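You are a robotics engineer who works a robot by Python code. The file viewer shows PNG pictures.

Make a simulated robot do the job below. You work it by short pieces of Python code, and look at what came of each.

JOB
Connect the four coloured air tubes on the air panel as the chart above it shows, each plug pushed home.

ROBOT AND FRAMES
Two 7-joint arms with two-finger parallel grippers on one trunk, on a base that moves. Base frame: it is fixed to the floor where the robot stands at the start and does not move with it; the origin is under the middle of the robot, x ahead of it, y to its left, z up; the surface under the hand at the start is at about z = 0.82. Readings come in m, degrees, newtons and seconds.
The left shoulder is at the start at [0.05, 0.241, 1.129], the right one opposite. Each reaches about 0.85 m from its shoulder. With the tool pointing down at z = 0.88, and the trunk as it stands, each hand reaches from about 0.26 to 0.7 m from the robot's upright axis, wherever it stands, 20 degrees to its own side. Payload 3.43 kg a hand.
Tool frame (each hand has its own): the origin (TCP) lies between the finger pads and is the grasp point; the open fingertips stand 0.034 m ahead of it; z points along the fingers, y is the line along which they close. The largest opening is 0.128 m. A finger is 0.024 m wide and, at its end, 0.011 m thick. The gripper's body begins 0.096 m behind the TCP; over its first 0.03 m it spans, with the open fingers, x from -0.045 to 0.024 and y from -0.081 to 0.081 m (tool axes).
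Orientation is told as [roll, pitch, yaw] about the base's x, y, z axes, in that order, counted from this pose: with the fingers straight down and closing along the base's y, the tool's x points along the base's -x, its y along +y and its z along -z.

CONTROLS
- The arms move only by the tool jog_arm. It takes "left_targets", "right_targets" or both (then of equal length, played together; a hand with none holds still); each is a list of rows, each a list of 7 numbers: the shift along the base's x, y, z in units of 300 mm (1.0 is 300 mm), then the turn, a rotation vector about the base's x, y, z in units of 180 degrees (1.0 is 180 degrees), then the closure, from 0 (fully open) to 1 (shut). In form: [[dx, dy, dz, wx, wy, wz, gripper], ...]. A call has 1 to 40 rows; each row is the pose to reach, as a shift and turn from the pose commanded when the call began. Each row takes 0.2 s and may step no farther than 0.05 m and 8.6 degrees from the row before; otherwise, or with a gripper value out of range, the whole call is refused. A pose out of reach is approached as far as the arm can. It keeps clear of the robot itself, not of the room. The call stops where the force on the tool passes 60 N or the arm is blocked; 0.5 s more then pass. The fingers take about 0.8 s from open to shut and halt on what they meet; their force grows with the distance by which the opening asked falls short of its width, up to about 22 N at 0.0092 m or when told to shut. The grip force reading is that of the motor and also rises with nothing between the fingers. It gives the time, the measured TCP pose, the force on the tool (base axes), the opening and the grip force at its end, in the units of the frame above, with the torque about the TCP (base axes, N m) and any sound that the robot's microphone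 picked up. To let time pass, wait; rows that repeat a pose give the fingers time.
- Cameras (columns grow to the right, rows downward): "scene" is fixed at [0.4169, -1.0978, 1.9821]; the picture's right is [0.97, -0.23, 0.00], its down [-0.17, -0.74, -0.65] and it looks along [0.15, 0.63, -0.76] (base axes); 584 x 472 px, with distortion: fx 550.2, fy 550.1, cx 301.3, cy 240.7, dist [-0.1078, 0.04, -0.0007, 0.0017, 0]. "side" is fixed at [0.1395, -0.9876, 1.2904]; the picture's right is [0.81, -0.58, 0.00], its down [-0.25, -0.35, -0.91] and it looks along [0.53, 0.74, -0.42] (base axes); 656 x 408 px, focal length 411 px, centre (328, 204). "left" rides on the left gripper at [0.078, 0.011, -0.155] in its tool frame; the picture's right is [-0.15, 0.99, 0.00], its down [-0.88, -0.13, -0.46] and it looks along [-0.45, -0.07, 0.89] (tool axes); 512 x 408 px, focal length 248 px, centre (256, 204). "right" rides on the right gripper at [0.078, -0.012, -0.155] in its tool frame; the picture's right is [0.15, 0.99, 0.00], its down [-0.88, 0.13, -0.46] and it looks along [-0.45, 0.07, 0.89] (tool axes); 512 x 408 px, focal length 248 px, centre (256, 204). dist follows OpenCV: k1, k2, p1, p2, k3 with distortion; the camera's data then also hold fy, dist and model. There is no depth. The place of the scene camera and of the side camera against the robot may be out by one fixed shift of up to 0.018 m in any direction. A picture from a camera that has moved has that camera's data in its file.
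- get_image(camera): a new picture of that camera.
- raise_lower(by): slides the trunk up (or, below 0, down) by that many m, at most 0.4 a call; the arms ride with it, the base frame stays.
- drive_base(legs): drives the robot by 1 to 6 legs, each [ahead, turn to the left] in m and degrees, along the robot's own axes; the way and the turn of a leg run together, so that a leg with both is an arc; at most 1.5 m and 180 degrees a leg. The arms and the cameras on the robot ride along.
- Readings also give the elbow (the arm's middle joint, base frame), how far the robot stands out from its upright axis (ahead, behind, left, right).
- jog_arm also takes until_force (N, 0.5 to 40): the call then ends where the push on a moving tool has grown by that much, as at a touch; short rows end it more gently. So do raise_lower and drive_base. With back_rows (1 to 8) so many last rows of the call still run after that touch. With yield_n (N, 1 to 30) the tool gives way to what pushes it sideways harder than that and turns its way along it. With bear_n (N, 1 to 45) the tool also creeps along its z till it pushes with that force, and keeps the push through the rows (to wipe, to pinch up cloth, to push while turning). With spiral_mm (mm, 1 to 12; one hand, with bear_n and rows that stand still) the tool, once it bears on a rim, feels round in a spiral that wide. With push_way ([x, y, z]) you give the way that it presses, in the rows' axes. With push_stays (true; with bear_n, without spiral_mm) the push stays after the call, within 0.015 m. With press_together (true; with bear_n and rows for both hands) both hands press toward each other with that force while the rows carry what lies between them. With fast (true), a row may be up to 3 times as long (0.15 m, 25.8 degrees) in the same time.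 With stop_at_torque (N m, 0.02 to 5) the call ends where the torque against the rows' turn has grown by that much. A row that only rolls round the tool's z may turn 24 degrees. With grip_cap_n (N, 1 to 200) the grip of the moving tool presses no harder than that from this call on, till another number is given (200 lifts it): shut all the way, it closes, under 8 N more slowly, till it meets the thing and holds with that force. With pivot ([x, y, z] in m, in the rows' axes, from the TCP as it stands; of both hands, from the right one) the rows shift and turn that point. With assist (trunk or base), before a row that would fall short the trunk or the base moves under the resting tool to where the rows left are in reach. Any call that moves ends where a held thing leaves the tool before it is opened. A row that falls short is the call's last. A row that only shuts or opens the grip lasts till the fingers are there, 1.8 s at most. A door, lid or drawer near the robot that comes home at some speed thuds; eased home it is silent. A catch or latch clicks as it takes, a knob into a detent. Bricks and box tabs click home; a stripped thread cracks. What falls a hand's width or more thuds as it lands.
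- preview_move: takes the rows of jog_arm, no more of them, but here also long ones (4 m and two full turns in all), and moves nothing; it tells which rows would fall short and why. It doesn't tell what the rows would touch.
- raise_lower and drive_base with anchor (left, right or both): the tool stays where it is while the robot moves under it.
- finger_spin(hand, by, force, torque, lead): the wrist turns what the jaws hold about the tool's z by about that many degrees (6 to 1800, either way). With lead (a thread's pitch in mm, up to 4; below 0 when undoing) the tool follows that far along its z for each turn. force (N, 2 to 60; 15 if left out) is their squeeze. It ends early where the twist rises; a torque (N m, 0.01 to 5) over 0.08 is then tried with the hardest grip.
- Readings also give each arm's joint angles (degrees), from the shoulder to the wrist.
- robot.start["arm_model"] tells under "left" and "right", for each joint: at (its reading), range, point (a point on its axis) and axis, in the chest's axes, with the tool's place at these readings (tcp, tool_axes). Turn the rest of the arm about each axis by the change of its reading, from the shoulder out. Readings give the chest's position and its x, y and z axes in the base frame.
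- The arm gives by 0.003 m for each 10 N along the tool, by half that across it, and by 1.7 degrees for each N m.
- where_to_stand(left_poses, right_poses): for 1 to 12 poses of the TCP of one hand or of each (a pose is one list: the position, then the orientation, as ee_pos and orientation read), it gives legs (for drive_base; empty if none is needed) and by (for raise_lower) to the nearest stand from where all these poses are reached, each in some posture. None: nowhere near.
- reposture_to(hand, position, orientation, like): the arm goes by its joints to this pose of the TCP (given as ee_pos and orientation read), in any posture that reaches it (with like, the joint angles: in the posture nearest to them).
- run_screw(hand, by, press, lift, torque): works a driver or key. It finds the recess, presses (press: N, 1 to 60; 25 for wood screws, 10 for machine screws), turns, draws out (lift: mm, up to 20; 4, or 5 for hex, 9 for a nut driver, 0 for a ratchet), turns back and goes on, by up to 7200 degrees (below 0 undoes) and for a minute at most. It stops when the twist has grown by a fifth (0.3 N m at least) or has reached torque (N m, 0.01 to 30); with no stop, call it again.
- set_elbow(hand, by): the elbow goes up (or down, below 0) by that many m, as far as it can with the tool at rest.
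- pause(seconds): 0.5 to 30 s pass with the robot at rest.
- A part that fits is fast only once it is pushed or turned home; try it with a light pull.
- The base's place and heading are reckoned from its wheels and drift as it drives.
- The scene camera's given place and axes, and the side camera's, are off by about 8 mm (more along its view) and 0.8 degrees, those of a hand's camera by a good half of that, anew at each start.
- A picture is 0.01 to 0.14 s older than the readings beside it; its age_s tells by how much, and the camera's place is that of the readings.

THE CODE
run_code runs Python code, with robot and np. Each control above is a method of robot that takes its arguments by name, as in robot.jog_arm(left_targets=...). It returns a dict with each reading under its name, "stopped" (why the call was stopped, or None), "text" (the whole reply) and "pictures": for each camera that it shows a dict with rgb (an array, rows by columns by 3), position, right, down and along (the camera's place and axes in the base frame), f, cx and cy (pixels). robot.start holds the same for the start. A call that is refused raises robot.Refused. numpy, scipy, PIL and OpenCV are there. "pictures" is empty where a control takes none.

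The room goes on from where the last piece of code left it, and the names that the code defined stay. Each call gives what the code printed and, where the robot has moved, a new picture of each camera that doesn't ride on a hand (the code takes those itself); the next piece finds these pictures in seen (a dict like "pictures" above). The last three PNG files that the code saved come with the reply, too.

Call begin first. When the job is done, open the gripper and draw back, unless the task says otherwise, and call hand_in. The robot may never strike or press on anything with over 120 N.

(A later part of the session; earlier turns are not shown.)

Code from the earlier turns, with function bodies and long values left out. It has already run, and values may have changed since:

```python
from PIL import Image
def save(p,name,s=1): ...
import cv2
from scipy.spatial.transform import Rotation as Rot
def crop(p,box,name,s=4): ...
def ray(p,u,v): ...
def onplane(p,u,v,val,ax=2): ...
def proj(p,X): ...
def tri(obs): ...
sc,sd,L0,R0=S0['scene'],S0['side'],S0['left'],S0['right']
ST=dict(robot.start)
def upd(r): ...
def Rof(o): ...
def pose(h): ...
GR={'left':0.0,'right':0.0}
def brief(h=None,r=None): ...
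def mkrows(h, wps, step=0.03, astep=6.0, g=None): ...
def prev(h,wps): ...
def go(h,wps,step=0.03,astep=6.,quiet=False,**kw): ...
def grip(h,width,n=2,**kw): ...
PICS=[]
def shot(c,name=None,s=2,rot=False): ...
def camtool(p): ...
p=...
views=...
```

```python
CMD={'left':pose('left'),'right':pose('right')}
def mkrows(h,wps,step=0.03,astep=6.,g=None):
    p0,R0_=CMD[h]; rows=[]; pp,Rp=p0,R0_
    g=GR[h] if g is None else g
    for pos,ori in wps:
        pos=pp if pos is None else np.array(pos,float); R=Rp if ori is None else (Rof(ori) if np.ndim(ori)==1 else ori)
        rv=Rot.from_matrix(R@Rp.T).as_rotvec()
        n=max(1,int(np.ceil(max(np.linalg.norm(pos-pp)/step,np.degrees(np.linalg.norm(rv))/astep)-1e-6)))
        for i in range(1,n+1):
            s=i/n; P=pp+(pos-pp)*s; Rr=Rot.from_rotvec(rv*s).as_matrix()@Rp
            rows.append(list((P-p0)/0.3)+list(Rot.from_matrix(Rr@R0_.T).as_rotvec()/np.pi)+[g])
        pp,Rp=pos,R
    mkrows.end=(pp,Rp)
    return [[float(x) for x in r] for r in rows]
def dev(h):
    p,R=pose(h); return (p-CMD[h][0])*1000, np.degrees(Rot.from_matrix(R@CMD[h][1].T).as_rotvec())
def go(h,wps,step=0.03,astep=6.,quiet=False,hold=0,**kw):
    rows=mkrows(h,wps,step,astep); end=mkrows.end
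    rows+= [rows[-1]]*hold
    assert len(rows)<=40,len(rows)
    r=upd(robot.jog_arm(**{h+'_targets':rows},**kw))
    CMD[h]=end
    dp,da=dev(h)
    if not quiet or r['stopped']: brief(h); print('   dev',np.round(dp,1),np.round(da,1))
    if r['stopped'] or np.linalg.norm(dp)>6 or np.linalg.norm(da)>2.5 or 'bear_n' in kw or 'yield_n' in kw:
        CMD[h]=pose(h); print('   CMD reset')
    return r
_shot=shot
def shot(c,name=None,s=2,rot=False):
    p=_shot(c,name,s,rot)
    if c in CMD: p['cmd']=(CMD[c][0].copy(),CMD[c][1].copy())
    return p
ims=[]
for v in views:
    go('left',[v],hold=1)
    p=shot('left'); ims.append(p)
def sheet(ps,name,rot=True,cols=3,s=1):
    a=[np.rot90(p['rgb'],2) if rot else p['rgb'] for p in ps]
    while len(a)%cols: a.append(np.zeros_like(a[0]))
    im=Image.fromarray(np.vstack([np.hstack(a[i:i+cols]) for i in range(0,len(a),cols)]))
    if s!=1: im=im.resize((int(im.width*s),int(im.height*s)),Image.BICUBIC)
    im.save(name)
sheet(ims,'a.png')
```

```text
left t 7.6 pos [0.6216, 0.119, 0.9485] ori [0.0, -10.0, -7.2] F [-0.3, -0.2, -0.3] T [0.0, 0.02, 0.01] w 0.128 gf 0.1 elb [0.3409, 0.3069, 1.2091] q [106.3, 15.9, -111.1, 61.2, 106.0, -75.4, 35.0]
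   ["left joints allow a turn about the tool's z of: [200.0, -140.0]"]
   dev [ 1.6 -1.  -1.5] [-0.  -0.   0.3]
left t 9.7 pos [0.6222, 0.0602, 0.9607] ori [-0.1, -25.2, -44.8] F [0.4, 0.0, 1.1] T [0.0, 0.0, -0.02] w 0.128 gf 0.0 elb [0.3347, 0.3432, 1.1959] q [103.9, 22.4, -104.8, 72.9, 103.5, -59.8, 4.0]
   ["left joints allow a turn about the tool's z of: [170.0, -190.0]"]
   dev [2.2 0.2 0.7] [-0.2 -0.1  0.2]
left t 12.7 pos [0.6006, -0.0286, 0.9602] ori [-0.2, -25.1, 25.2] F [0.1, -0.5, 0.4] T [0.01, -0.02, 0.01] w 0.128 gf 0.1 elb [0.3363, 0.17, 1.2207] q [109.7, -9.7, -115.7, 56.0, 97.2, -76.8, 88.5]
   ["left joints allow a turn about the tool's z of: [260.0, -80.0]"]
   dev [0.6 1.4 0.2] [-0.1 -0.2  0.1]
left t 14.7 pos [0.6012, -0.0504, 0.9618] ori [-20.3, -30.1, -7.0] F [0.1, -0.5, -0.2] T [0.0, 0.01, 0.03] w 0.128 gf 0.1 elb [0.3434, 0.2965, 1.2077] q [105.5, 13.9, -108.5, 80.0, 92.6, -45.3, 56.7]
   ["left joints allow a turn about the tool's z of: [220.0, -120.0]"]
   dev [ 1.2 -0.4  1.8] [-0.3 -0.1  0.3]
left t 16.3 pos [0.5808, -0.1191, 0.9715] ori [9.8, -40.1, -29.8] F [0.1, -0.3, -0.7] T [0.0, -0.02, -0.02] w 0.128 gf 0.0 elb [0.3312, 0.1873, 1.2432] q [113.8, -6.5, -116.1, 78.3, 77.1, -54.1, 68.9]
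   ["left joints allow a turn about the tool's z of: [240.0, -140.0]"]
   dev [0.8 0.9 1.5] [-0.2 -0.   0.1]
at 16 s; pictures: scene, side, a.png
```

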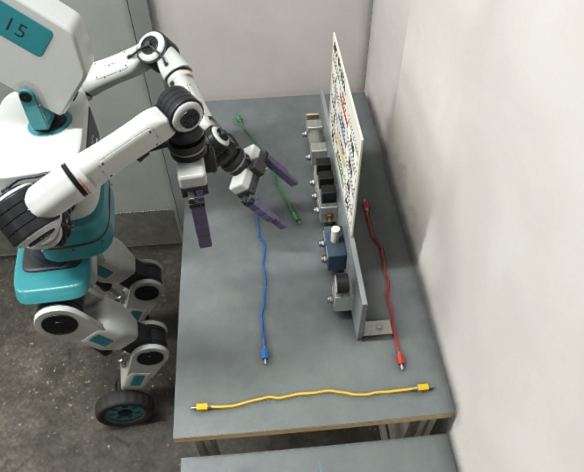

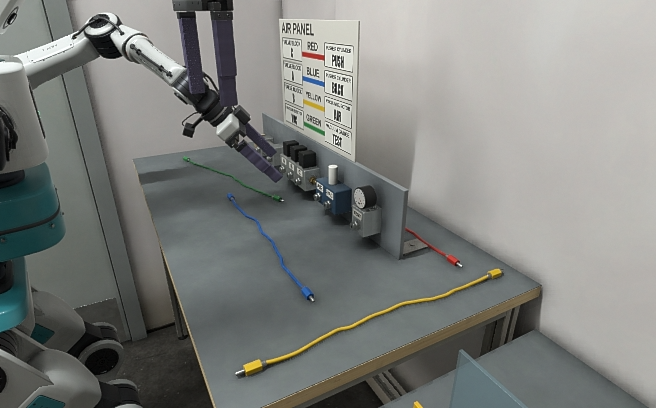

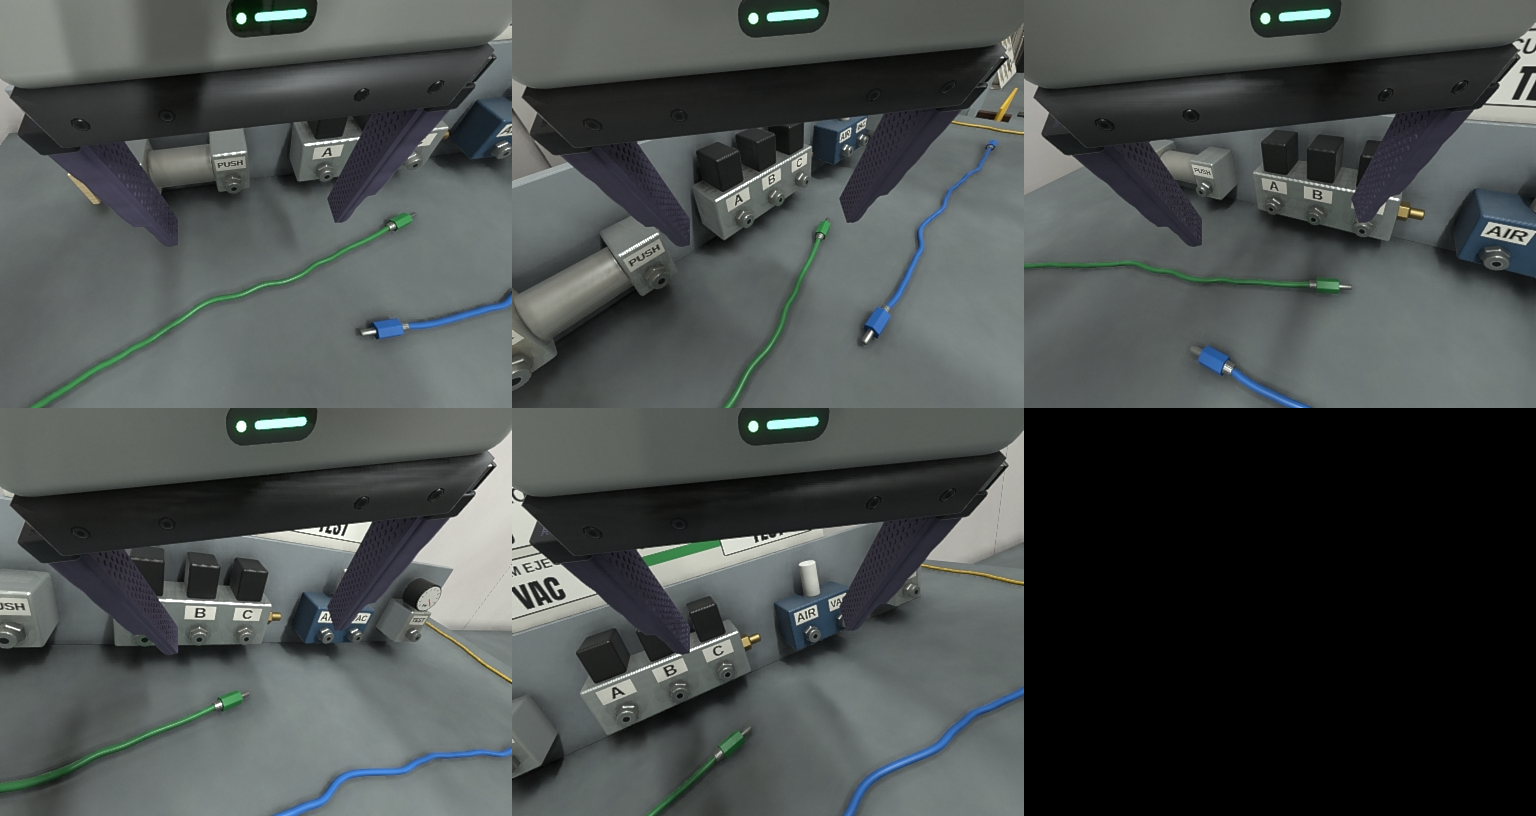

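```python
from scipy import ndimage as ndi
def rot2raw(x,y,s=2.5): # coordinates in the rotated, enlarged picture -> raw pixel-edge coordinates
    return 512-x/s,408-y/s
# convention: u,v are pixel-edge coordinates (centre of first pixel = 0.5)
def hole(p,u,v,rad=4):
    g=p['rgb'].astype(float).mean(2)
    gs=ndi.gaussian_filter(g,1.2)-ndi.gaussian_filter(g,3.0)
    i0,j0=int(v),int(u)
    if not(8<i0<400 and 8<j0<504): return None
    w=gs[i0-rad:i0+rad+1,j0-rad:j0+rad+1]
    i,j=np.unravel_index(w.argmin(),w.shape); i+=i0-rad;j+=j0-rad
    dx=0.5*(gs[i,j-1]-gs[i,j+1])/(gs[i,j-1]-2*gs[i,j]+gs[i,j+1]); dy=0.5*(gs[i-1,j]-gs[i+1,j])/(gs[i-1,j]-2*gs[i,j]+gs[i+1,j])
    return j+dx+0.5,i+dy+0.5,gs[i,j]
man={0:{'A':(582,1015),'B':(689,996),'C':(795,977),'AIR':(1013,937),'VAC':(1108,918)},
1:{'BACK':(48,765),'PUSH':(327,720),'A':(587,677),'B':(713,656),'C':(835,636),'AIR':(1087,595),'VAC':(1192,577)},
2:{'BACK':(455,697),'PUSH':(706,659),'A':(943,622),'B':(1057,604),'C':(1167,588)},
6:{'TEST':(414*2.5,(637-408)*2.5)},7:{'TEST':((914-512)*2.5,(591-408)*2.5)}}
PORT={}
for k in ['BACK','PUSH','A','B','C','AIR','VAC','TEST']:
    o=[(PICS[i],*rot2raw(*m[k])) for i,m in man.items() if k in m]
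    PORT[k],e=tri(o); print(k,PORT[k],e)
def tiles(items,name,half=14,s=6,cols=10):
    T=[]
    for p,u,v,lab in items:
        M=np.array([[s,0,-(u-0.5)*s+half*s-0.5],[0,s,-(v-0.5)*s+half*s-0.5]])
        t=cv2.warpAffine(p['rgb'],M,(2*half*s,2*half*s),flags=cv2.INTER_CUBIC)
        t=np.ascontiguousarray(np.rot90(t,2))
        cv2.drawMarker(t,(half*s,half*s),(255,0,0),cv2.MARKER_CROSS,8,1)
        cv2.putText(t,lab,(2,14),cv2.FONT_HERSHEY_SIMPLEX,0.5,(255,255,0),1); T.append(t)
    while len(T)%cols: T.append(np.zeros_like(T[0]))
    Image.fromarray(np.vstack([np.hstack(T[i:i+cols]) for i in range(0,len(T),cols)])).save(name)
OBS={}
for p in PICS:
    for k,X in PORT.items():
        u,v=proj(p,X); h=hole(p,u,v,3)
        if h and h[2]<-6: OBS[(p['id'],k)]=h[:2]
tiles([(PICS[i],*uv,f'{i}{k}') for (i,k),uv in OBS.items()],'a.png',cols=8)
```

```text
BACK [0.717  0.2333 0.8769] [array([-0.,  1.]), array([-0.1, -0.9])]
PUSH [0.7052 0.1254 0.8757] [array([0. , 0.8]), array([-0.1, -0.8])]
A [0.6935 0.016  0.8755] [array([ 0.5, -1.4]), array([-0.7,  1.4]), array([ 0.3, -0.2])]
B [ 0.6867 -0.0389  0.8755] [array([ 0.2, -1. ]), array([-0.5,  1.2]), array([ 0.3, -0.3])]
C [ 0.681  -0.0947  0.8745] [array([ 0.2, -0.9]), array([-0.6,  0.9]), array([ 0.5, -0.1])]
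AIR [ 0.6703 -0.2174  0.8713] [array([-0.4, -0.5]), array([0.4, 0.4])]
VAC [ 0.6671 -0.2753  0.8691] [array([-0.4, -0.4]), array([0.3, 0.3])]
TEST [ 0.6578 -0.4071  0.8669] [array([-0.2,  0.7]), array([-0.2, -0.8])]
at 16 s; pictures: a.png
```

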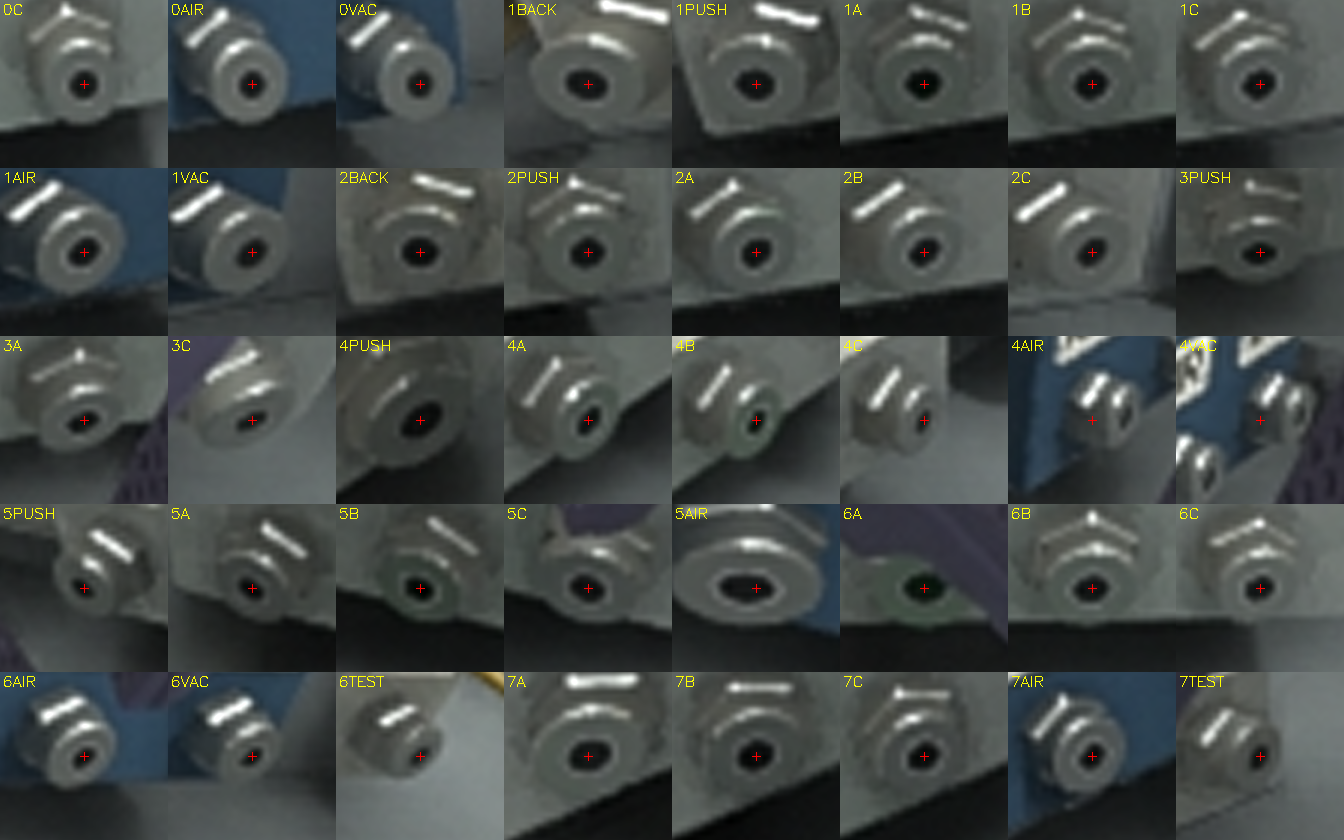

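```python
from scipy.optimize import least_squares
for k in [(4,'AIR'),(4,'VAC'),(5,'AIR'),(6,'A')]: OBS.pop(k,None)
ct=[camtool(p) for p in [L0]+PICS]
NOM={'left':(np.mean([c[0] for c in ct],0),Rot.from_matrix([c[1] for c in ct]).mean().as_matrix())}
print(NOM['left'], np.std([c[0] for c in ct],0))
def fromcam(p):
    t,C=NOM[p['cam']]; Cw=Rot.from_matrix(np.array([p['right'],p['down'],p['along']]).T).as_matrix()
    R=Cw@C.T; return np.array(p['position'])-R@t,R
for p in PICS[3:]:
    a,R=fromcam(p); c,Rc=p['cmd']
    print(np.round((a-c)*1e3,1),np.round(np.degrees(Rot.from_matrix(R@Rc.T).as_rotvec()),2),'|',np.round((p['tcp']-c)*1e3,1),np.round(np.degrees(Rot.from_matrix(p['R']@Rc.T).as_rotvec()),2))
```

```text
(array([ 0.078 ,  0.0122, -0.1552]), array([[-0.1463, -0.8805, -0.4508],
       [ 0.9892, -0.1304, -0.0664],
       [-0.0004, -0.4557,  0.8901]])) [0.0005 0.0012 0.0007]
[ 1.1  0.9 -0.5] [0.04 0.   0.37] | [ 1.6 -1.  -1.5] [-0.  -0.   0.3]
[ 0.6 -0.6  0.1] [-0.21 -0.02  0.36] | [2.2 0.2 0.7] [-0.21 -0.08  0.16]
[1.3 0.6 0.1] [-0.08 -0.18 -0.  ] | [0.6 1.4 0.2] [-0.12 -0.17  0.12]
[ 2.2 -0.2  1.7] [-0.26 -0.21  0.3 ] | [ 1.2 -0.4  1.8] [-0.27 -0.07  0.35]
[0.5 1.4 2.8] [-0.3  -0.1   0.01] | [0.8 0.9 1.5] [-0.18 -0.01  0.07]
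at 16 s; pictures: none, as the robot has not moved
```

```python
def toolpose(p):
    a,R=fromcam(p)
    return (a+p['tcp'])/2, Rot.from_matrix([R,p['R']]).mean().as_matrix()
HE={'left':NOM['left']}
def mkcam(pos,R,he):
    t,C=he; Cw=R@C
    return {'position':pos+R@t,'right':Cw[:,0],'down':Cw[:,1],'along':Cw[:,2],'f':248.,'cx':256.,'cy':204.}
def BA(OBS,P0,cam,fithe=True,spx=0.25,extra=None):
    ids=sorted({i for i,k in OBS}); ks=sorted({k for i,k in OBS})
    TP={i:toolpose(PICS[i]) for i in ids}
    def unpack(x):
        he=(NOM[cam][0]+x[:3]*1e-3, NOM[cam][1]@Rot.from_rotvec(np.radians(x[3:6])).as_matrix()) if fithe else HE[cam]
        T={i:(TP[i][0]+x[6+6*n:9+6*n]*1e-3,Rot.from_rotvec(np.radians(x[9+6*n:12+6*n])).as_matrix()@TP[i][1]) for n,i in enumerate(ids)}
        o=6+6*len(ids); X={k:P0[k]+x[o+3*n:o+3*n+3]*1e-3 for n,k in enumerate(ks)}
        return he,T,X
    def res(x):
        he,T,X=unpack(x); C={i:mkcam(*T[i],he) for i in ids}
        r=[(proj(C[i],X[k])-uv)/spx for (i,k),uv in OBS.items()]
        r+=[x[:3]/3.,x[3:6]/0.4]
        for n in range(len(ids)): r+=[x[6+6*n:9+6*n]/0.55,x[9+6*n:12+6*n]/0.08]
        if extra: r+=[extra(he,T,X)]
        return np.concatenate(r)
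    s=least_squares(res,np.zeros(6+6*len(ids)+3*len(ks)))
    cov=np.linalg.inv(s.jac.T@s.jac); sd_=np.sqrt(np.diag(cov))
    print('rms px',np.sqrt(np.mean(s.fun[:2*len(OBS)]**2))*spx,'he',s.x[:6],'sd',sd_[:6])
    print('pose corr rms',np.sqrt((s.x[6:6+6*len(ids)].reshape(-1,6)**2).mean(0)))
    he,T,X=unpack(s.x)
    for n,k in enumerate(ks): print(k,X[k],sd_[6+6*len(ids)+3*n:][:3])
    return he,T,X
he,T,X=BA(OBS,PORT,'left')
A=np.array(list(X.values())); c=np.polyfit(A[:,1],A[:,0],1); print(np.degrees(np.arctan(c[0])),(A[:,0]-np.polyval(c,A[:,1]))*1e3)
```

```text
rms px 0.08272915777103161 he [ 3.2544  1.0682 -1.5545 -0.1473 -0.1529  0.0034] sd [0.9424 0.9323 0.8221 0.1491 0.1417 0.1088]
pose corr rms [0.3551 0.2516 0.4185 0.0211 0.0217 0.0193]
A [0.6899 0.0164 0.8748] [0.6752 0.8055 1.1495]
AIR [ 0.6621 -0.2119  0.8746] [1.4953 1.3738 1.3235]
B [ 0.6833 -0.0384  0.8746] [0.7182 0.7896 1.127 ]
BACK [0.7182 0.235  0.8738] [1.4016 1.0085 1.4872]
C [ 0.6763 -0.093   0.8748] [0.7826 0.7945 1.1107]
PUSH [0.7037 0.1254 0.8744] [0.7599 0.8404 1.2751]
TEST [ 0.6416 -0.391   0.8734] [2.686  4.5257 2.1637]
VAC [ 0.6553 -0.2635  0.875 ] [1.6816 1.8526 1.4495]
6.99935078836379 [-0.4317 -0.2015 -0.3486  0.9759 -0.5655 -0.0327  1.3144 -0.7103]
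at 16 s; pictures: none, as the robot has not moved
```

```python
HE['left']=he; PORT0=dict(X)
def cal(p):
    if p['cam'] in HE:
        q=mkcam(*toolpose(p),HE[p['cam']]); q['rgb']=p['rgb']; return q
    return p
for u,v in [(65,230),(62,260),(47,180),(50,160),(27,300),(124,355),(95,325),(85,385),(100,400)]:
    print((u,v),[onplane(sd,u,v,y,1) for y in (-0.2,-0.1,0.0,0.2)])
print('leg',onplane(sd,183,338,0),onplane(sd,134,158,0.82))
print('wheel',onplane(sc,125,408,0.08),onplane(sc,152,405,0.08),onplane(sc,143,293,0.08))
print([onplane(R0,u/2,v/2,0.08) for u,v in [(665,60),(665,100),(830,120),(810,70)]])
go('left',[((0.52,0.10,1.10),(0,0,-7.3))],hold=1)
prev('right',[((0.36,-0.36,1.05),(0,55,45))])
```

```text
(65, 230) [array([ 0.1318, -0.2   ,  0.9417]), array([ 0.1309, -0.1   ,  0.8974]), array([ 0.1299, -0.    ,  0.8531]), array([0.1279, 0.2   , 0.7646])]
(62, 260) [array([ 0.114, -0.2  ,  0.886]), array([ 0.1107, -0.1   ,  0.8346]), array([0.1075, 0.    , 0.7833]), array([0.101 , 0.2   , 0.6806])]
(47, 180) [array([ 0.1284, -0.2   ,  1.0372]), array([ 0.127 , -0.1   ,  1.0051]), array([0.1256, 0.    , 0.973 ]), array([0.1228, 0.2   , 0.9087])]
(50, 160) [array([ 0.1406, -0.2   ,  1.0697]), array([ 0.1408, -0.1   ,  1.0417]), array([ 0.1409, -0.    ,  1.0137]), array([0.1412, 0.2   , 0.9576])]
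(27, 300) [array([ 0.0464, -0.2   ,  0.8277]), array([ 0.0346, -0.1   ,  0.769 ]), array([0.0228, 0.    , 0.7102]), array([-0.0008,  0.2   ,  0.5927])]
(124, 355) [array([ 0.167, -0.2  ,  0.627]), array([ 0.1704, -0.1   ,  0.5428]), array([0.1739, 0.    , 0.4586]), array([0.1809, 0.2   , 0.2901])]
(95, 325) [array([ 0.1329, -0.2   ,  0.7265]), array([ 0.132 , -0.1   ,  0.6549]), array([0.1312, 0.    , 0.5833]), array([0.1295, 0.2   , 0.4402])]
(85, 385) [array([ 0.0853, -0.2   ,  0.5923]), array([ 0.0784, -0.1   ,  0.5037]), array([0.0715, 0.    , 0.4151]), array([0.0577, 0.2   , 0.2378])]
(100, 400) [array([ 0.1015, -0.2   ,  0.5368]), array([ 0.0966, -0.1   ,  0.4411]), array([0.0918, 0.    , 0.3455]), array([0.0821, 0.2   , 0.1541])]
leg [0.4237 0.5002 0.    ] [0.3864 0.5434 0.82  ]
wheel [-0.0283 -0.1665  0.08  ] [ 0.0708 -0.1757  0.08  ] [0.0663 0.3385 0.08  ]
[array([ 0.0864, -0.0467,  0.08  ]), array([ 0.1566, -0.026 ,  0.08  ]), array([0.1395, 0.3488, 0.08  ]), array([0.058 , 0.2659, 0.08  ])]
left t 18.7 pos [0.518, 0.1006, 1.1009] ori [-0.4, -0.3, -7.0] F [-0.5, 0.5, 0.3] T [-0.01, -0.03, 0.0] w 0.128 gf 0.0 elb [0.3122, 0.3131, 1.2833] q [121.8, 16.7, -103.9, 67.0, 119.6, -97.9, 41.6]
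   ["left joints allow a turn about the tool's z of: [220.0, -150.0]"]
   dev [-2.   0.6  0.9] [-0.4 -0.2  0.3]
right hand would fall short: row 3, 4 (row 3: joint 6, 7 at its end (1 is at the shoulder); short by 0.034 m and 16.0 degrees; the last pose is in reach with the trunk moved by 0.05 m; with assist the robot looks for a place from which the rows are in reach)
at 19 s; pictures: scene, side
```

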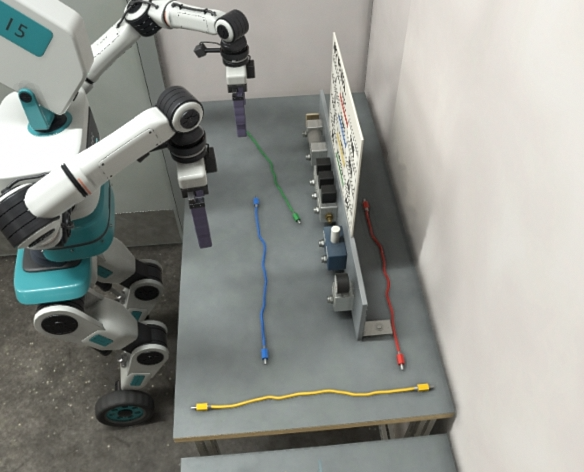

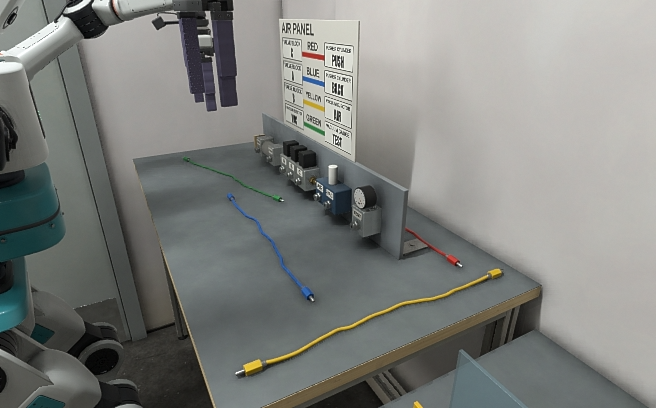

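```python
ANG=7.3
def uv2b(u,v,z=None):
    a=np.radians(ANG); x=u*np.cos(a)+v*np.sin(a); y=-u*np.sin(a)+v*np.cos(a)
    return np.array([x,y]) if z is None else np.array([x,y,z])
def b2uv(P):
    a=np.radians(ANG); P=np.array(P,float); Q=P.copy()
    Q[...,0]=P[...,0]*np.cos(a)-P[...,1]*np.sin(a); Q[...,1]=P[...,0]*np.sin(a)+P[...,1]*np.cos(a); return Q
for k,v in PORT0.items(): print(k,b2uv(v))
go('left',[((0.40,0.22,1.12),(0,0,0))],hold=1)
def drive(legs,**kw):
    r=upd(robot.drive_base(legs=legs,**kw))
    for h in CMD: CMD[h]=pose(h)
    print(r['text']); return r
# arc: end point (u,v)=(0.15,-0.035), end heading -7.3
tgt=uv2b(0.15,-0.035); b=np.degrees(np.arctan2(tgt[1],tgt[0])); d=np.linalg.norm(tgt)
half=-7.3-b; L=d*np.radians(half)/np.sin(np.radians(half))
print(tgt,b,half,L)
drive([[0,float(b-half-0.1)],[float(L),float(2*half)]])
```

```text
A [0.6822 0.104  0.8748]
AIR [ 0.6837 -0.1261  0.8746]
B [0.6826 0.0488 0.8746]
BACK [0.6825 0.3244 0.8738]
C [ 0.6827 -0.0063  0.8748]
PUSH [0.6821 0.2138 0.8744]
TEST [ 0.6861 -0.3063  0.8734]
VAC [ 0.6834 -0.1781  0.875 ]
left t 20.4 pos [0.3998, 0.2218, 1.1201] ori [-0.3, -0.5, 0.2] F [-0.4, -0.1, -1.0] T [0.02, 0.03, -0.02] w 0.128 gf 0.1 elb [0.2145, 0.4531, 1.2872] q [134.8, 46.3, -105.3, 101.7, 123.1, -100.9, 54.8]
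   ["left joints allow a turn about the tool's z of: [230.0, -130.0]"]
   dev [-0.2  1.8  0.1] [-0.3 -0.5  0.2]
[ 0.1443 -0.0538] -20.434022306396326 13.134022306396325 0.15538650334276324
t: 24.0
left_ee_pos: [0.57, 0.1185, 1.1206]
left_orientation: [-0.3, -0.2, -6.7]
left_ft_force: [1.0, -0.1, 0.9]
left_wrist_torque: [0.0, 0.01, 0.03]
left_gripper_width: 0.128
left_grip_force: 0.0
left_joint angles: [134.6, 46.0, -105.2, 101.3, 123.1, -101.2, 54.7]
left_elbow: [0.4149, 0.3709, 1.2872]
right_ee_pos: [0.4867, -0.431, 1.201]
right_orientation: [0.0, 0.0, -6.9]
right_ft_force: [0.8, 0.7, 0.1]
right_wrist_torque: [0.04, 0.0, 0.03]
right_gripper_width: 0.1279
right_grip_force: 0.0
right_joint angles: [-12.0, 137.7, 34.6, 88.9, -42.5, 102.6, -155.4]
right_elbow: [0.2083, -0.5058, 1.3605]
trunk travel left (down, up): [-0.3, 0.101]
robot x, y, heading: [0.144, -0.0523, -7.1]
stands out: [0.448, 0.28, 0.519, 0.515]
chest position: [0.1445, -0.0541, 1.1288]
chest axes: [[0.9928, -0.1197, -0.0003], [0.1197, 0.9928, -0.0001], [0.0003, 0.0001, 1.0]]
at 24 s; pictures: scene, side
```

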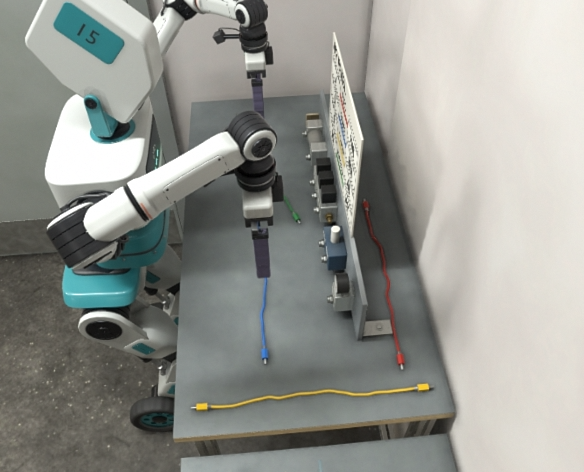

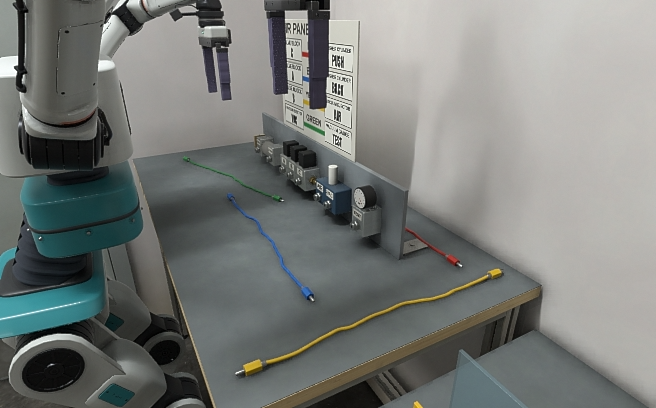

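```python
def W(u,v,z,yaw=0,pitch=0,roll=0): return (uv2b(u,v,z),(roll,pitch,yaw-ANG))
def prev(h,wps,tag=''):
    rows=mkrows(h,wps,step=0.1,astep=20)
    r=robot.preview_move(**{h+'_targets':rows}); print(tag,r['text']); return r
rv=[W(0.60,-0.30,0.97,0,-40),W(0.58,-0.30,0.96,30,-25),W(0.60,-0.15,0.96,0,-10),W(0.58,-0.10,0.96,-35,-30),W(0.60,-0.05,0.97,10,-40,20),W(0.60,0.05,0.97,20,-35,0)]
prev('right',rv,'views')
for nm,w in [('blueR',W(0.528,-0.409,0.856,-90)),('greenR',W(0.638,0.018,0.856,-70)),('TEST',W(0.67,-0.306,0.9)),('AIR',W(0.67,-0.126,0.9)),('C',W(0.67,-0.006,0.9)),('A',W(0.67,0.104,0.9)),('yelN',W(0.383,-0.526,0.856,-180)),('red',W(0.843,-0.45,0.856,-90))]:
    prev('right',[w],nm)
for nm,w in [('blueL',W(0.53,0.093,0.856,90)),('greenL',W(0.488,0.509,0.856,110)),('BACK',W(0.67,0.324,0.9)),('B',W(0.67,0.049,0.9)),('AIR',W(0.67,-0.126,0.9)),('VAC',W(0.67,-0.178,0.9))]:
    prev('left',[w],nm)
```

```text
views right hand would fall short: row 8, 9, 10, 11, 12, 13, 14 (row 8: joint 1, 2 at its end (1 is at the shoulder); short by 0.017 m and 13.0 degrees; another posture of the arm reaches the last pose; with assist the robot looks for a place from which the rows are in reach)
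blueR every row is in reach
greenR right hand would fall short: row 4, 5, 6 (row 4: joint 1, 2 at its end (1 is at the shoulder); short by 0.07 m and 9.0 degrees; another posture of the arm reaches the last pose; with assist the robot looks for a place from which the rows are in reach)
TEST every row is in reach
AIR right hand would fall short: row 4, 5 (row 4: joint 1, 2 at its end (1 is at the shoulder); short by 0.025 m and 0.0 degrees; another posture of the arm reaches the last pose; with assist the robot looks for a place from which the rows are in reach)
C right hand would fall short: row 3, 4, 5 (row 3: joint 1, 2 at its end (1 is at the shoulder); short by 0.033 m and 0.0 degrees; another posture of the arm reaches the last pose; with assist the robot looks for a place from which the rows are in reach)
A right hand would fall short: row 3, 4, 5, 6 (row 3: joint 1, 2 at its end (1 is at the shoulder); short by 0.052 m and 0.0 degrees; no clear posture reaches the last pose from here; it does with the base 0.2 m ahead and 0.0 to the left; it does with the tool turned by [15.0, -2.0, 0.0] degrees about the base axes; with assist the robot looks for a place from which the rows are in reach)
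yelN right hand would fall short: row 2, 3, 4, 5, 6, 7, 8, 9 (row 2: joint 6, 7 at its end (1 is at the shoulder); short by 0.016 m and 7.0 degrees; another posture of the arm reaches the last pose; with assist the robot looks for a place from which the rows are in reach)
red right hand would fall short: row 4, 5 (row 4: joint 1, 2 at its end (1 is at the shoulder); short by 0.043 m and 8.0 degrees; no clear posture reaches the last pose from here; it does with the base 0.1 m ahead and 0.0 to the left; it does with the tool turned by [-4.0, -30.0, 0.0] degrees about the base axes; with assist the robot looks for a place from which the rows are in reach)
blueL every row is in reach
greenL every row is in reach
BACK every row is in reach
B every row is in reach
AIR every row is in reach
VAC left hand would fall short: row 5 (row 5: the arm would meet the robot's body; short by 0.04 m and 0.0 degrees; no clear posture reaches the last pose from here; it does with the base 0.1 m ahead and 0.0 to the left; it does with the tool turned by [-2.0, -15.0, 0.0] degrees about the base axes; with assist the robot looks for a place from which the rows are in reach)
at 24 s; pictures: scene, side
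```

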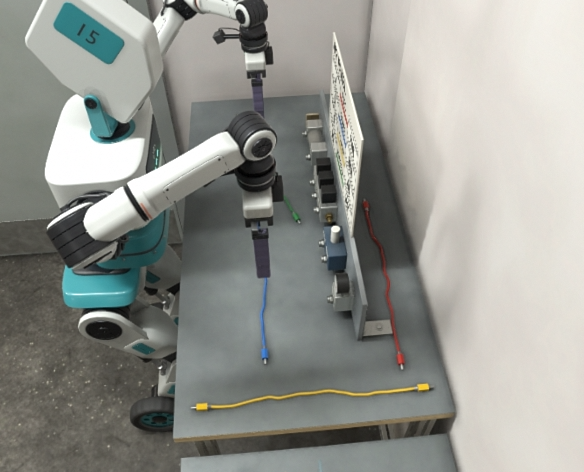

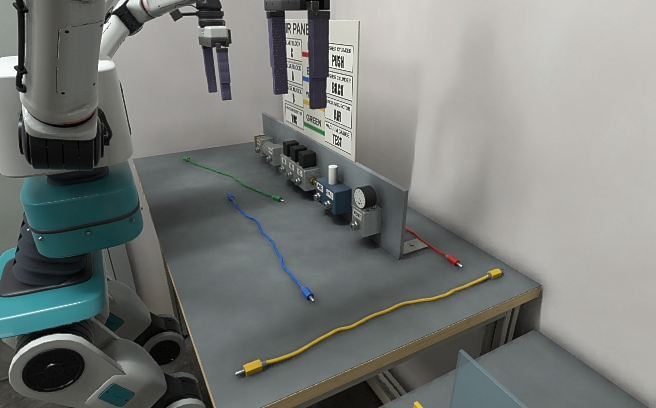

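```python
AM=robot.start['arm_model']
def FK(h,q,world=True):
    m=AM[h]; R=np.eye(3); t=np.zeros(3); pts=[]
    for i in range(7):
        a=np.array(m['axis'][i]); a/=np.linalg.norm(a); p=np.array(m['point'][i])
        pts.append(R@p+t)
        Ri=Rot.from_rotvec(a*np.radians(q[i]-m['at'][i])).as_matrix()
        t=R@(p-Ri@p)+t; R=R@Ri
    P=R@np.array(m['tcp'])+t; Rt=R@np.array(m['tool_axes']).T
    if world:
        C=np.array(ST['chest axes']).T; c=np.array(ST['chest position'])
        return C@P+c,C@Rt,[C@x+c for x in pts]
    return P,Rt,pts
for h in('left','right'):
    P,R,_=FK(h,ST[h+'_joint angles']); print(P,ST[h+'_ee_pos'],R.ravel(),pose(h)[1].ravel())
ql=np.array(ST['left_joint angles'])
print(FK('left',ql,False)[:2],FK('left',ql,False)[2][3])
qm=ql*[1,1,-1,1,-1,1,-1]
print(FK('right',qm,False)[:2],FK('right',qm,False)[2][3])
```

```text
[0.5691 0.1184 1.1204] [0.57, 0.1185, 1.1206] [-0.9932  0.1167  0.0044  0.1166  0.9932 -0.0036 -0.0048 -0.003  -1.    ] [-0.9932  0.1167  0.0029  0.1167  0.9932 -0.0056 -0.0035 -0.0052 -1.    ]
[ 0.4858 -0.4307  1.2003] [0.4867, -0.431, 1.201] [-0.9929  0.1191 -0.0021  0.1191  0.9929 -0.0001  0.0021 -0.0003 -1.    ] [-0.9928  0.1201  0.      0.1201  0.9928  0.      0.      0.     -1.    ]
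(array([ 0.4009,  0.2221, -0.0083]), array([[-1.    , -0.0031,  0.0051],
       [-0.0031,  1.    , -0.0029],
       [-0.0051, -0.0029, -1.    ]])) [0.2169 0.4507 0.1572]
(array([ 0.2074, -0.4845, -0.199 ]), array([[-0.4748,  0.7118,  0.5177],
       [ 0.7152, -0.0308,  0.6982],
       [ 0.5129,  0.7017, -0.4944]])) [ 0.1972 -0.4775  0.1376]
at 24 s; pictures: none, as the robot has not moved
```

```python
def IK(h,P,R,elb,q0,wel=0.3):
    rg=np.array(AM[h]['range'])
    def f(q):
        p,Rt,pts=FK(h,q)
        return np.r_[(p-P)*100,Rot.from_matrix(Rt@R.T).as_rotvec()*30,(pts[3]-elb)*wel]
    s=least_squares(f,np.clip(q0,rg[:,0]+1,rg[:,1]-1),bounds=(rg[:,0],rg[:,1]))
    return s.x,np.abs(s.fun[:6]).max(),FK(h,s.x)[2][3]
Pt,o=W(0.52,-0.30,1.15); elb=uv2b(0.37,-0.47,1.29)
rng=np.random.default_rng(0); rg=np.array(AM['right']['range']); sols=[]
for i in range(40):
    q,e,el=IK('right',Pt,Rof(o),elb,rng.uniform(rg[:,0],rg[:,1]),3)
    if e<0.05 and not any(np.abs(q-s).max()<5 for s in sols): sols.append(q); print(np.round(q),e,b2uv(el))
q0=np.array(ST['right_joint angles'])
```

```text
[ -43.  126.   79.  103.  -56.  110. -127.] 0.003291461291421438 [ 0.3411 -0.5134  1.273 ]
[ -43.  126.   79.  103.  124. -110.   53.] 0.0032930719944590514 [ 0.3411 -0.5135  1.273 ]
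[ 137.   54. -101.  103.  124. -110.   53.] 0.0032930484622162304 [ 0.3411 -0.5135  1.273 ]
at 24 s; pictures: none, as the robot has not moved
```

```python
def simq(h,qa,qb,n=12):
    for s in np.linspace(0,1,n+1):
        p,R,pts=FK(h,qa+(qb-qa)*s); print(round(s,2),'tcp',b2uv(p),'wrist',b2uv(pts[5]),'elb',b2uv(pts[3]))
for tgt in [W(0.45,-0.45,1.20)]:
    q,e,el=IK('right',tgt[0],Rof(tgt[1]),uv2b(0.25,-0.52,1.32),[137,54,-101,103,124,-110,53],3); print(q,e)
    simq('right',q0,q)
    q,e,el=IK('right',tgt[0],Rof(tgt[1]),uv2b(0.25,-0.52,1.32),[137,54,-101,103,-56,110,-127],3); print(q,e)
    simq('right',q0,q)
```

```text
[ 170.       62.4803 -135.4418   96.8001  124.5056 -115.       28.7039] 4.027938422491772
0.0 tcp [ 0.5366 -0.3655  1.2003] wrist [ 0.5371 -0.3653  1.4363] elb [ 0.2689 -0.4758  1.3571]
0.08 tcp [ 0.5586 -0.3583  1.2431] wrist [ 0.4859 -0.4492  1.4484] elb [ 0.2108 -0.5038  1.3399]
0.17 tcp [ 0.5799 -0.3762  1.318 ] wrist [ 0.4374 -0.523   1.4356] elb [ 0.1661 -0.5285  1.3063]
0.25 tcp [ 0.5887 -0.4346  1.3979] wrist [ 0.4034 -0.5807  1.4028] elb [ 0.1392 -0.5492  1.2627]
0.33 tcp [ 0.5902 -0.5248  1.446 ] wrist [ 0.3912 -0.6181  1.3601] elb [ 0.1321 -0.5656  1.217 ]
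0.42 tcp [ 0.603  -0.615   1.4414] wrist [ 0.4014 -0.6336  1.3201] elb [ 0.1432 -0.5773  1.1769]
0.5 tcp [ 0.639  -0.6673  1.392 ] wrist [ 0.4283 -0.6278  1.2934] elb [ 0.1683 -0.5842  1.1489]
0.58 tcp [ 0.688  -0.6605  1.3235] wrist [ 0.462  -0.6043  1.2855] elb [ 0.201  -0.5866  1.1373]
0.67 tcp [ 0.723  -0.6026  1.2591] wrist [ 0.4924 -0.5683  1.2961] elb [ 0.2339 -0.5847  1.1434]
0.75 tcp [ 0.72   -0.5246  1.209 ] wrist [ 0.5121 -0.5264  1.3206] elb [ 0.2598 -0.579   1.1658]
0.83 tcp [ 0.6728 -0.4611  1.1767] wrist [ 0.5174 -0.4855  1.3527] elb [ 0.2725 -0.5701  1.2002]
0.92 tcp [ 0.5907 -0.4307  1.1665] wrist [ 0.5084 -0.452   1.3867] elb [ 0.268  -0.5583  1.2406]
1.0 tcp [ 0.488  -0.4298  1.1833] wrist [ 0.4862 -0.4311  1.4192] elb [ 0.2451 -0.5442  1.2797]
[ 170.       62.473  -135.4446   96.8005  -55.492   115.     -151.2929] 4.027776980002895
0.0 tcp [ 0.5366 -0.3655  1.2003] wrist [ 0.5371 -0.3653  1.4363] elb [ 0.2689 -0.4758  1.3571]
0.08 tcp [ 0.5029 -0.4349  1.2134] wrist [ 0.4859 -0.4492  1.4484] elb [ 0.2108 -0.5038  1.3399]
0.17 tcp [ 0.4688 -0.486   1.2047] wrist [ 0.4374 -0.523   1.4356] elb [ 0.1661 -0.5285  1.3063]
0.25 tcp [ 0.4449 -0.516   1.1796] wrist [ 0.4034 -0.5807  1.4027] elb [ 0.1392 -0.5492  1.2627]
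0.33 tcp [ 0.4366 -0.5252  1.1479] wrist [ 0.3912 -0.6181  1.3601] elb [ 0.1321 -0.5656  1.217 ]
0.42 tcp [ 0.443  -0.5164  1.1194] wrist [ 0.4015 -0.6335  1.3201] elb [ 0.1432 -0.5773  1.1769]
0.5 tcp [ 0.4586 -0.4948  1.1008] wrist [ 0.4283 -0.6278  1.2934] elb [ 0.1683 -0.5842  1.1489]
0.58 tcp [ 0.477  -0.4668  1.0942] wrist [ 0.462  -0.6043  1.2854] elb [ 0.201  -0.5866  1.1373]
0.67 tcp [ 0.4927 -0.4392  1.0985] wrist [ 0.4925 -0.5683  1.2961] elb [ 0.234  -0.5847  1.1435]
0.75 tcp [ 0.5028 -0.4181  1.1111] wrist [ 0.5121 -0.5263  1.3206] elb [ 0.2598 -0.579   1.1658]
0.83 tcp [ 0.5062 -0.4082  1.1299] wrist [ 0.5174 -0.4854  1.3527] elb [ 0.2725 -0.57    1.2003]
0.92 tcp [ 0.502  -0.4121  1.1541] wrist [ 0.5084 -0.452   1.3867] elb [ 0.2681 -0.5583  1.2406]
1.0 tcp [ 0.488  -0.4298  1.1833] wrist [ 0.4862 -0.4311  1.4192] elb [ 0.2451 -0.5441  1.2797]
at 24 s; pictures: none, as the robot has not moved
```

```python
tgt=W(0.53,-0.36,1.12)
q,e,el=IK('right',tgt[0],Rof(tgt[1]),uv2b(0.36,-0.50,1.28),[137,54,-101,103,-56,110,-127],3); print(q,e,b2uv(el))
simq('right',q0,q,6)
r=upd(robot.reposture_to(hand='right',position=[float(x) for x in tgt[0]],orientation=[float(x) for x in tgt[1]],like=[float(x) for x in q]))
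CMD['right']=(tgt[0],Rof(tgt[1])); brief('right'); print(dev('right'))
prev('right',rv,'views')
for nm,w in [('blueR',W(0.528,-0.409,0.856,-90)),('greenR',W(0.638,0.018,0.856,-70)),('TEST',W(0.67,-0.306,0.9)),('VAC',W(0.67,-0.178,0.9)),('AIR',W(0.67,-0.126,0.9)),('C',W(0.67,-0.006,0.9)),('B',W(0.67,0.049,0.9)),('A',W(0.67,0.104,0.9)),('yelN',W(0.383,-0.526,0.856,-179)),('red',W(0.843,-0.45,0.856,-90))]:
    prev('right',[w],nm)
```

```text
[ 143.2247   61.2118 -113.5149  103.8278  -60.3865  107.4949 -137.572 ] 0.004906501684293074 [ 0.3093 -0.5381  1.2565]
0.0 tcp [ 0.5366 -0.3655  1.2003] wrist [ 0.5371 -0.3653  1.4363] elb [ 0.2689 -0.4758  1.3571]
0.17 tcp [ 0.4816 -0.4743  1.1955] wrist [ 0.4551 -0.5071  1.4277] elb [ 0.1798 -0.5283  1.3087]
0.33 tcp [ 0.4548 -0.5113  1.1403] wrist [ 0.4164 -0.592   1.3587] elb [ 0.1471 -0.5654  1.2277]
0.5 tcp [ 0.4729 -0.4822  1.0888] wrist [ 0.4451 -0.6002  1.2912] elb [ 0.1757 -0.5841  1.1588]
0.67 tcp [ 0.5058 -0.4198  1.073 ] wrist [ 0.5036 -0.5404  1.2759] elb [ 0.2398 -0.5843  1.1385]
0.83 tcp [ 0.526  -0.3679  1.0868] wrist [ 0.5382 -0.4457  1.3092] elb [ 0.2971 -0.5678  1.1774]
1.0 tcp [ 0.53 -0.36  1.12] wrist [ 0.5301 -0.3599  1.356 ] elb [ 0.3093 -0.5381  1.2565]
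right t 29.8 pos [0.4818, -0.4236, 1.1194] ori [0.0, 0.2, -7.2] F [0.2, 0.1, 0.4] T [0.03, 0.01, 0.0] w 0.1279 gf 0.1 elb [0.2352, -0.5728, 1.2615] q [145.7, 60.7, -116.7, 103.8, -59.4, 106.5, -138.4]
(array([ 1.8392,  0.8262, -0.6   ]), array([0.0252, 0.1984, 0.1   ]))
views every row is in reach
blueR every row is in reach
greenR every row is in reach
TEST every row is in reach
VAC every row is in reach
AIR every row is in reach
C every row is in reach
B every row is in reach
A right hand would fall short: row 6 (row 6: the arm would meet the robot's body; short by 0.033 m and 0.0 degrees; no clear posture reaches the last pose from here; it does with the base 0.2 m ahead and 0.0 to the left; it does with the tool turned by [15.0, -2.0, 0.0] degrees about the base axes; with assist the robot looks for a place from which the rows are in reach)
yelN every row is in reach
red right hand would fall short: row 5 (row 5: the arm is stretched; short by 0.067 m and 14.0 degrees; no clear posture reaches the last pose from here; it does with the base 0.2 m ahead and 0.0 to the left; it does with the tool turned by [-4.0, -30.0, 0.0] degrees about the base axes; with assist the robot looks for a place from which the rows are in reach)
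at 30 s; pictures: scene, side
```

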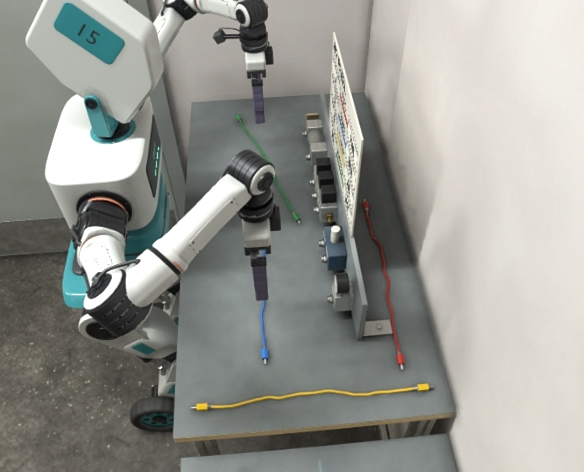

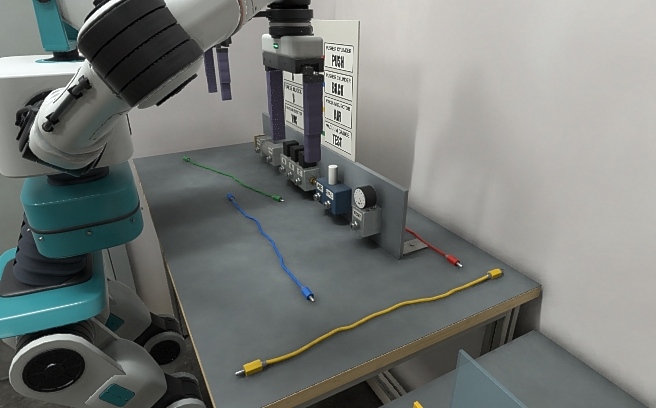

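```python
go('left',[W(0.52,0.38,1.08)],hold=1)
imsR=[]
for v in rv:
    go('right',[v],hold=1)
    imsR.append(shot('right'))
sheet(imsR,'a.png'); print([p['id'] for p in imsR])
```

```text
left t 31.8 pos [0.5654, 0.3089, 1.0789] ori [0.0, -0.3, -7.1] F [-0.8, 0.5, 0.1] T [0.01, -0.03, 0.0] w 0.128 gf 0.0 elb [0.3323, 0.4635, 1.1959] q [134.8, 74.6, -107.4, 103.4, 107.7, -112.0, 30.2]
   ["left joints allow a turn about the tool's z of: [200.0, -140.0]"]
   dev [ 1.3 -1.9 -1.1] [-0.  -0.3  0.2]
right t 33.7 pos [0.5573, -0.3721, 0.9689] ori [-0.1, -40.1, -7.2] F [-0.1, 0.7, 0.3] T [0.04, 0.01, 0.01] w 0.1279 gf 0.1 elb [0.2355, -0.5965, 1.1891] q [125.2, 70.5, -123.6, 139.9, -122.2, 68.1, -103.4]
   ["right joints allow a turn about the tool's z of: [280.0, -70.0]"]
   dev [ 0.3  1.7 -1.1] [-0.1 -0.1  0. ]
right t 35.2 pos [0.5378, -0.3708, 0.9592] ori [0.2, -25.2, 22.9] F [-0.6, -0.1, 0.3] T [0.02, -0.02, 0.01] w 0.1279 gf 0.1 elb [0.2154, -0.6046, 1.181] q [126.6, 75.0, -121.5, 128.0, -89.7, 64.3, -157.2]
   ["right joints allow a turn about the tool's z of: [330.0, -10.0]"]
   dev [ 0.6  0.5 -0.8] [ 0.2 -0.1  0.3]
right t 37.0 pos [0.5767, -0.2239, 0.9588] ori [-0.2, -9.9, -7.3] F [-0.8, 0.0, -1.1] T [0.01, -0.01, 0.0] w 0.1279 gf 0.0 elb [0.386, -0.4631, 1.2746] q [122.9, 29.8, -117.3, 109.7, -75.5, 69.9, -107.1]
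   ["right joints allow a turn about the tool's z of: [290.0, -60.0]"]
   dev [ 0.6  1.1 -1.2] [-0.2  0.1 -0. ]
right t 38.8 pos [0.5624, -0.172, 0.9598] ori [0.2, -29.9, -42.5] F [-0.1, -1.1, -0.1] T [0.02, 0.0, 0.01] w 0.1279 gf 0.0 elb [0.4069, -0.3414, 1.3173] q [129.6, 5.7, -119.8, 112.3, -83.0, 75.2, -47.6]
   ["right joints allow a turn about the tool's z of: [230.0, -120.0]"]
   dev [-0.2  0.9 -0.2] [ 0.2 -0.  -0.1]
right t 41.2 pos [0.5906, -0.1267, 0.9701] ori [20.2, -39.9, 2.6] F [-0.5, -0.6, 0.5] T [0.02, 0.02, -0.01] w 0.1279 gf 0.1 elb [0.3789, -0.4669, 1.2826] q [126.4, 30.3, -125.3, 129.2, -124.9, 38.7, -76.4]
   ["right joints allow a turn about the tool's z of: [330.0, -140.0]"]
   dev [ 1.8 -0.9  0.1] [0.1 0.1 0. ]
right t 42.6 pos [0.6024, -0.0265, 0.9687] ori [-0.3, -34.9, 12.8] F [-1.0, 0.1, -0.5] T [0.0, 0.01, -0.02] w 0.1279 gf 0.2 elb [0.4115, -0.3064, 1.3201] q [129.7, -1.3, -118.5, 108.0, -97.2, 50.7, -85.5]
   ["right joints allow a turn about the tool's z of: [300.0, -80.0]"]
   dev [ 0.9  0.1 -1.3] [-0.3  0.  -0.1]
[8, 9, 10, 11, 12, 13]
at 43 s; pictures: scene, side, a.png
```

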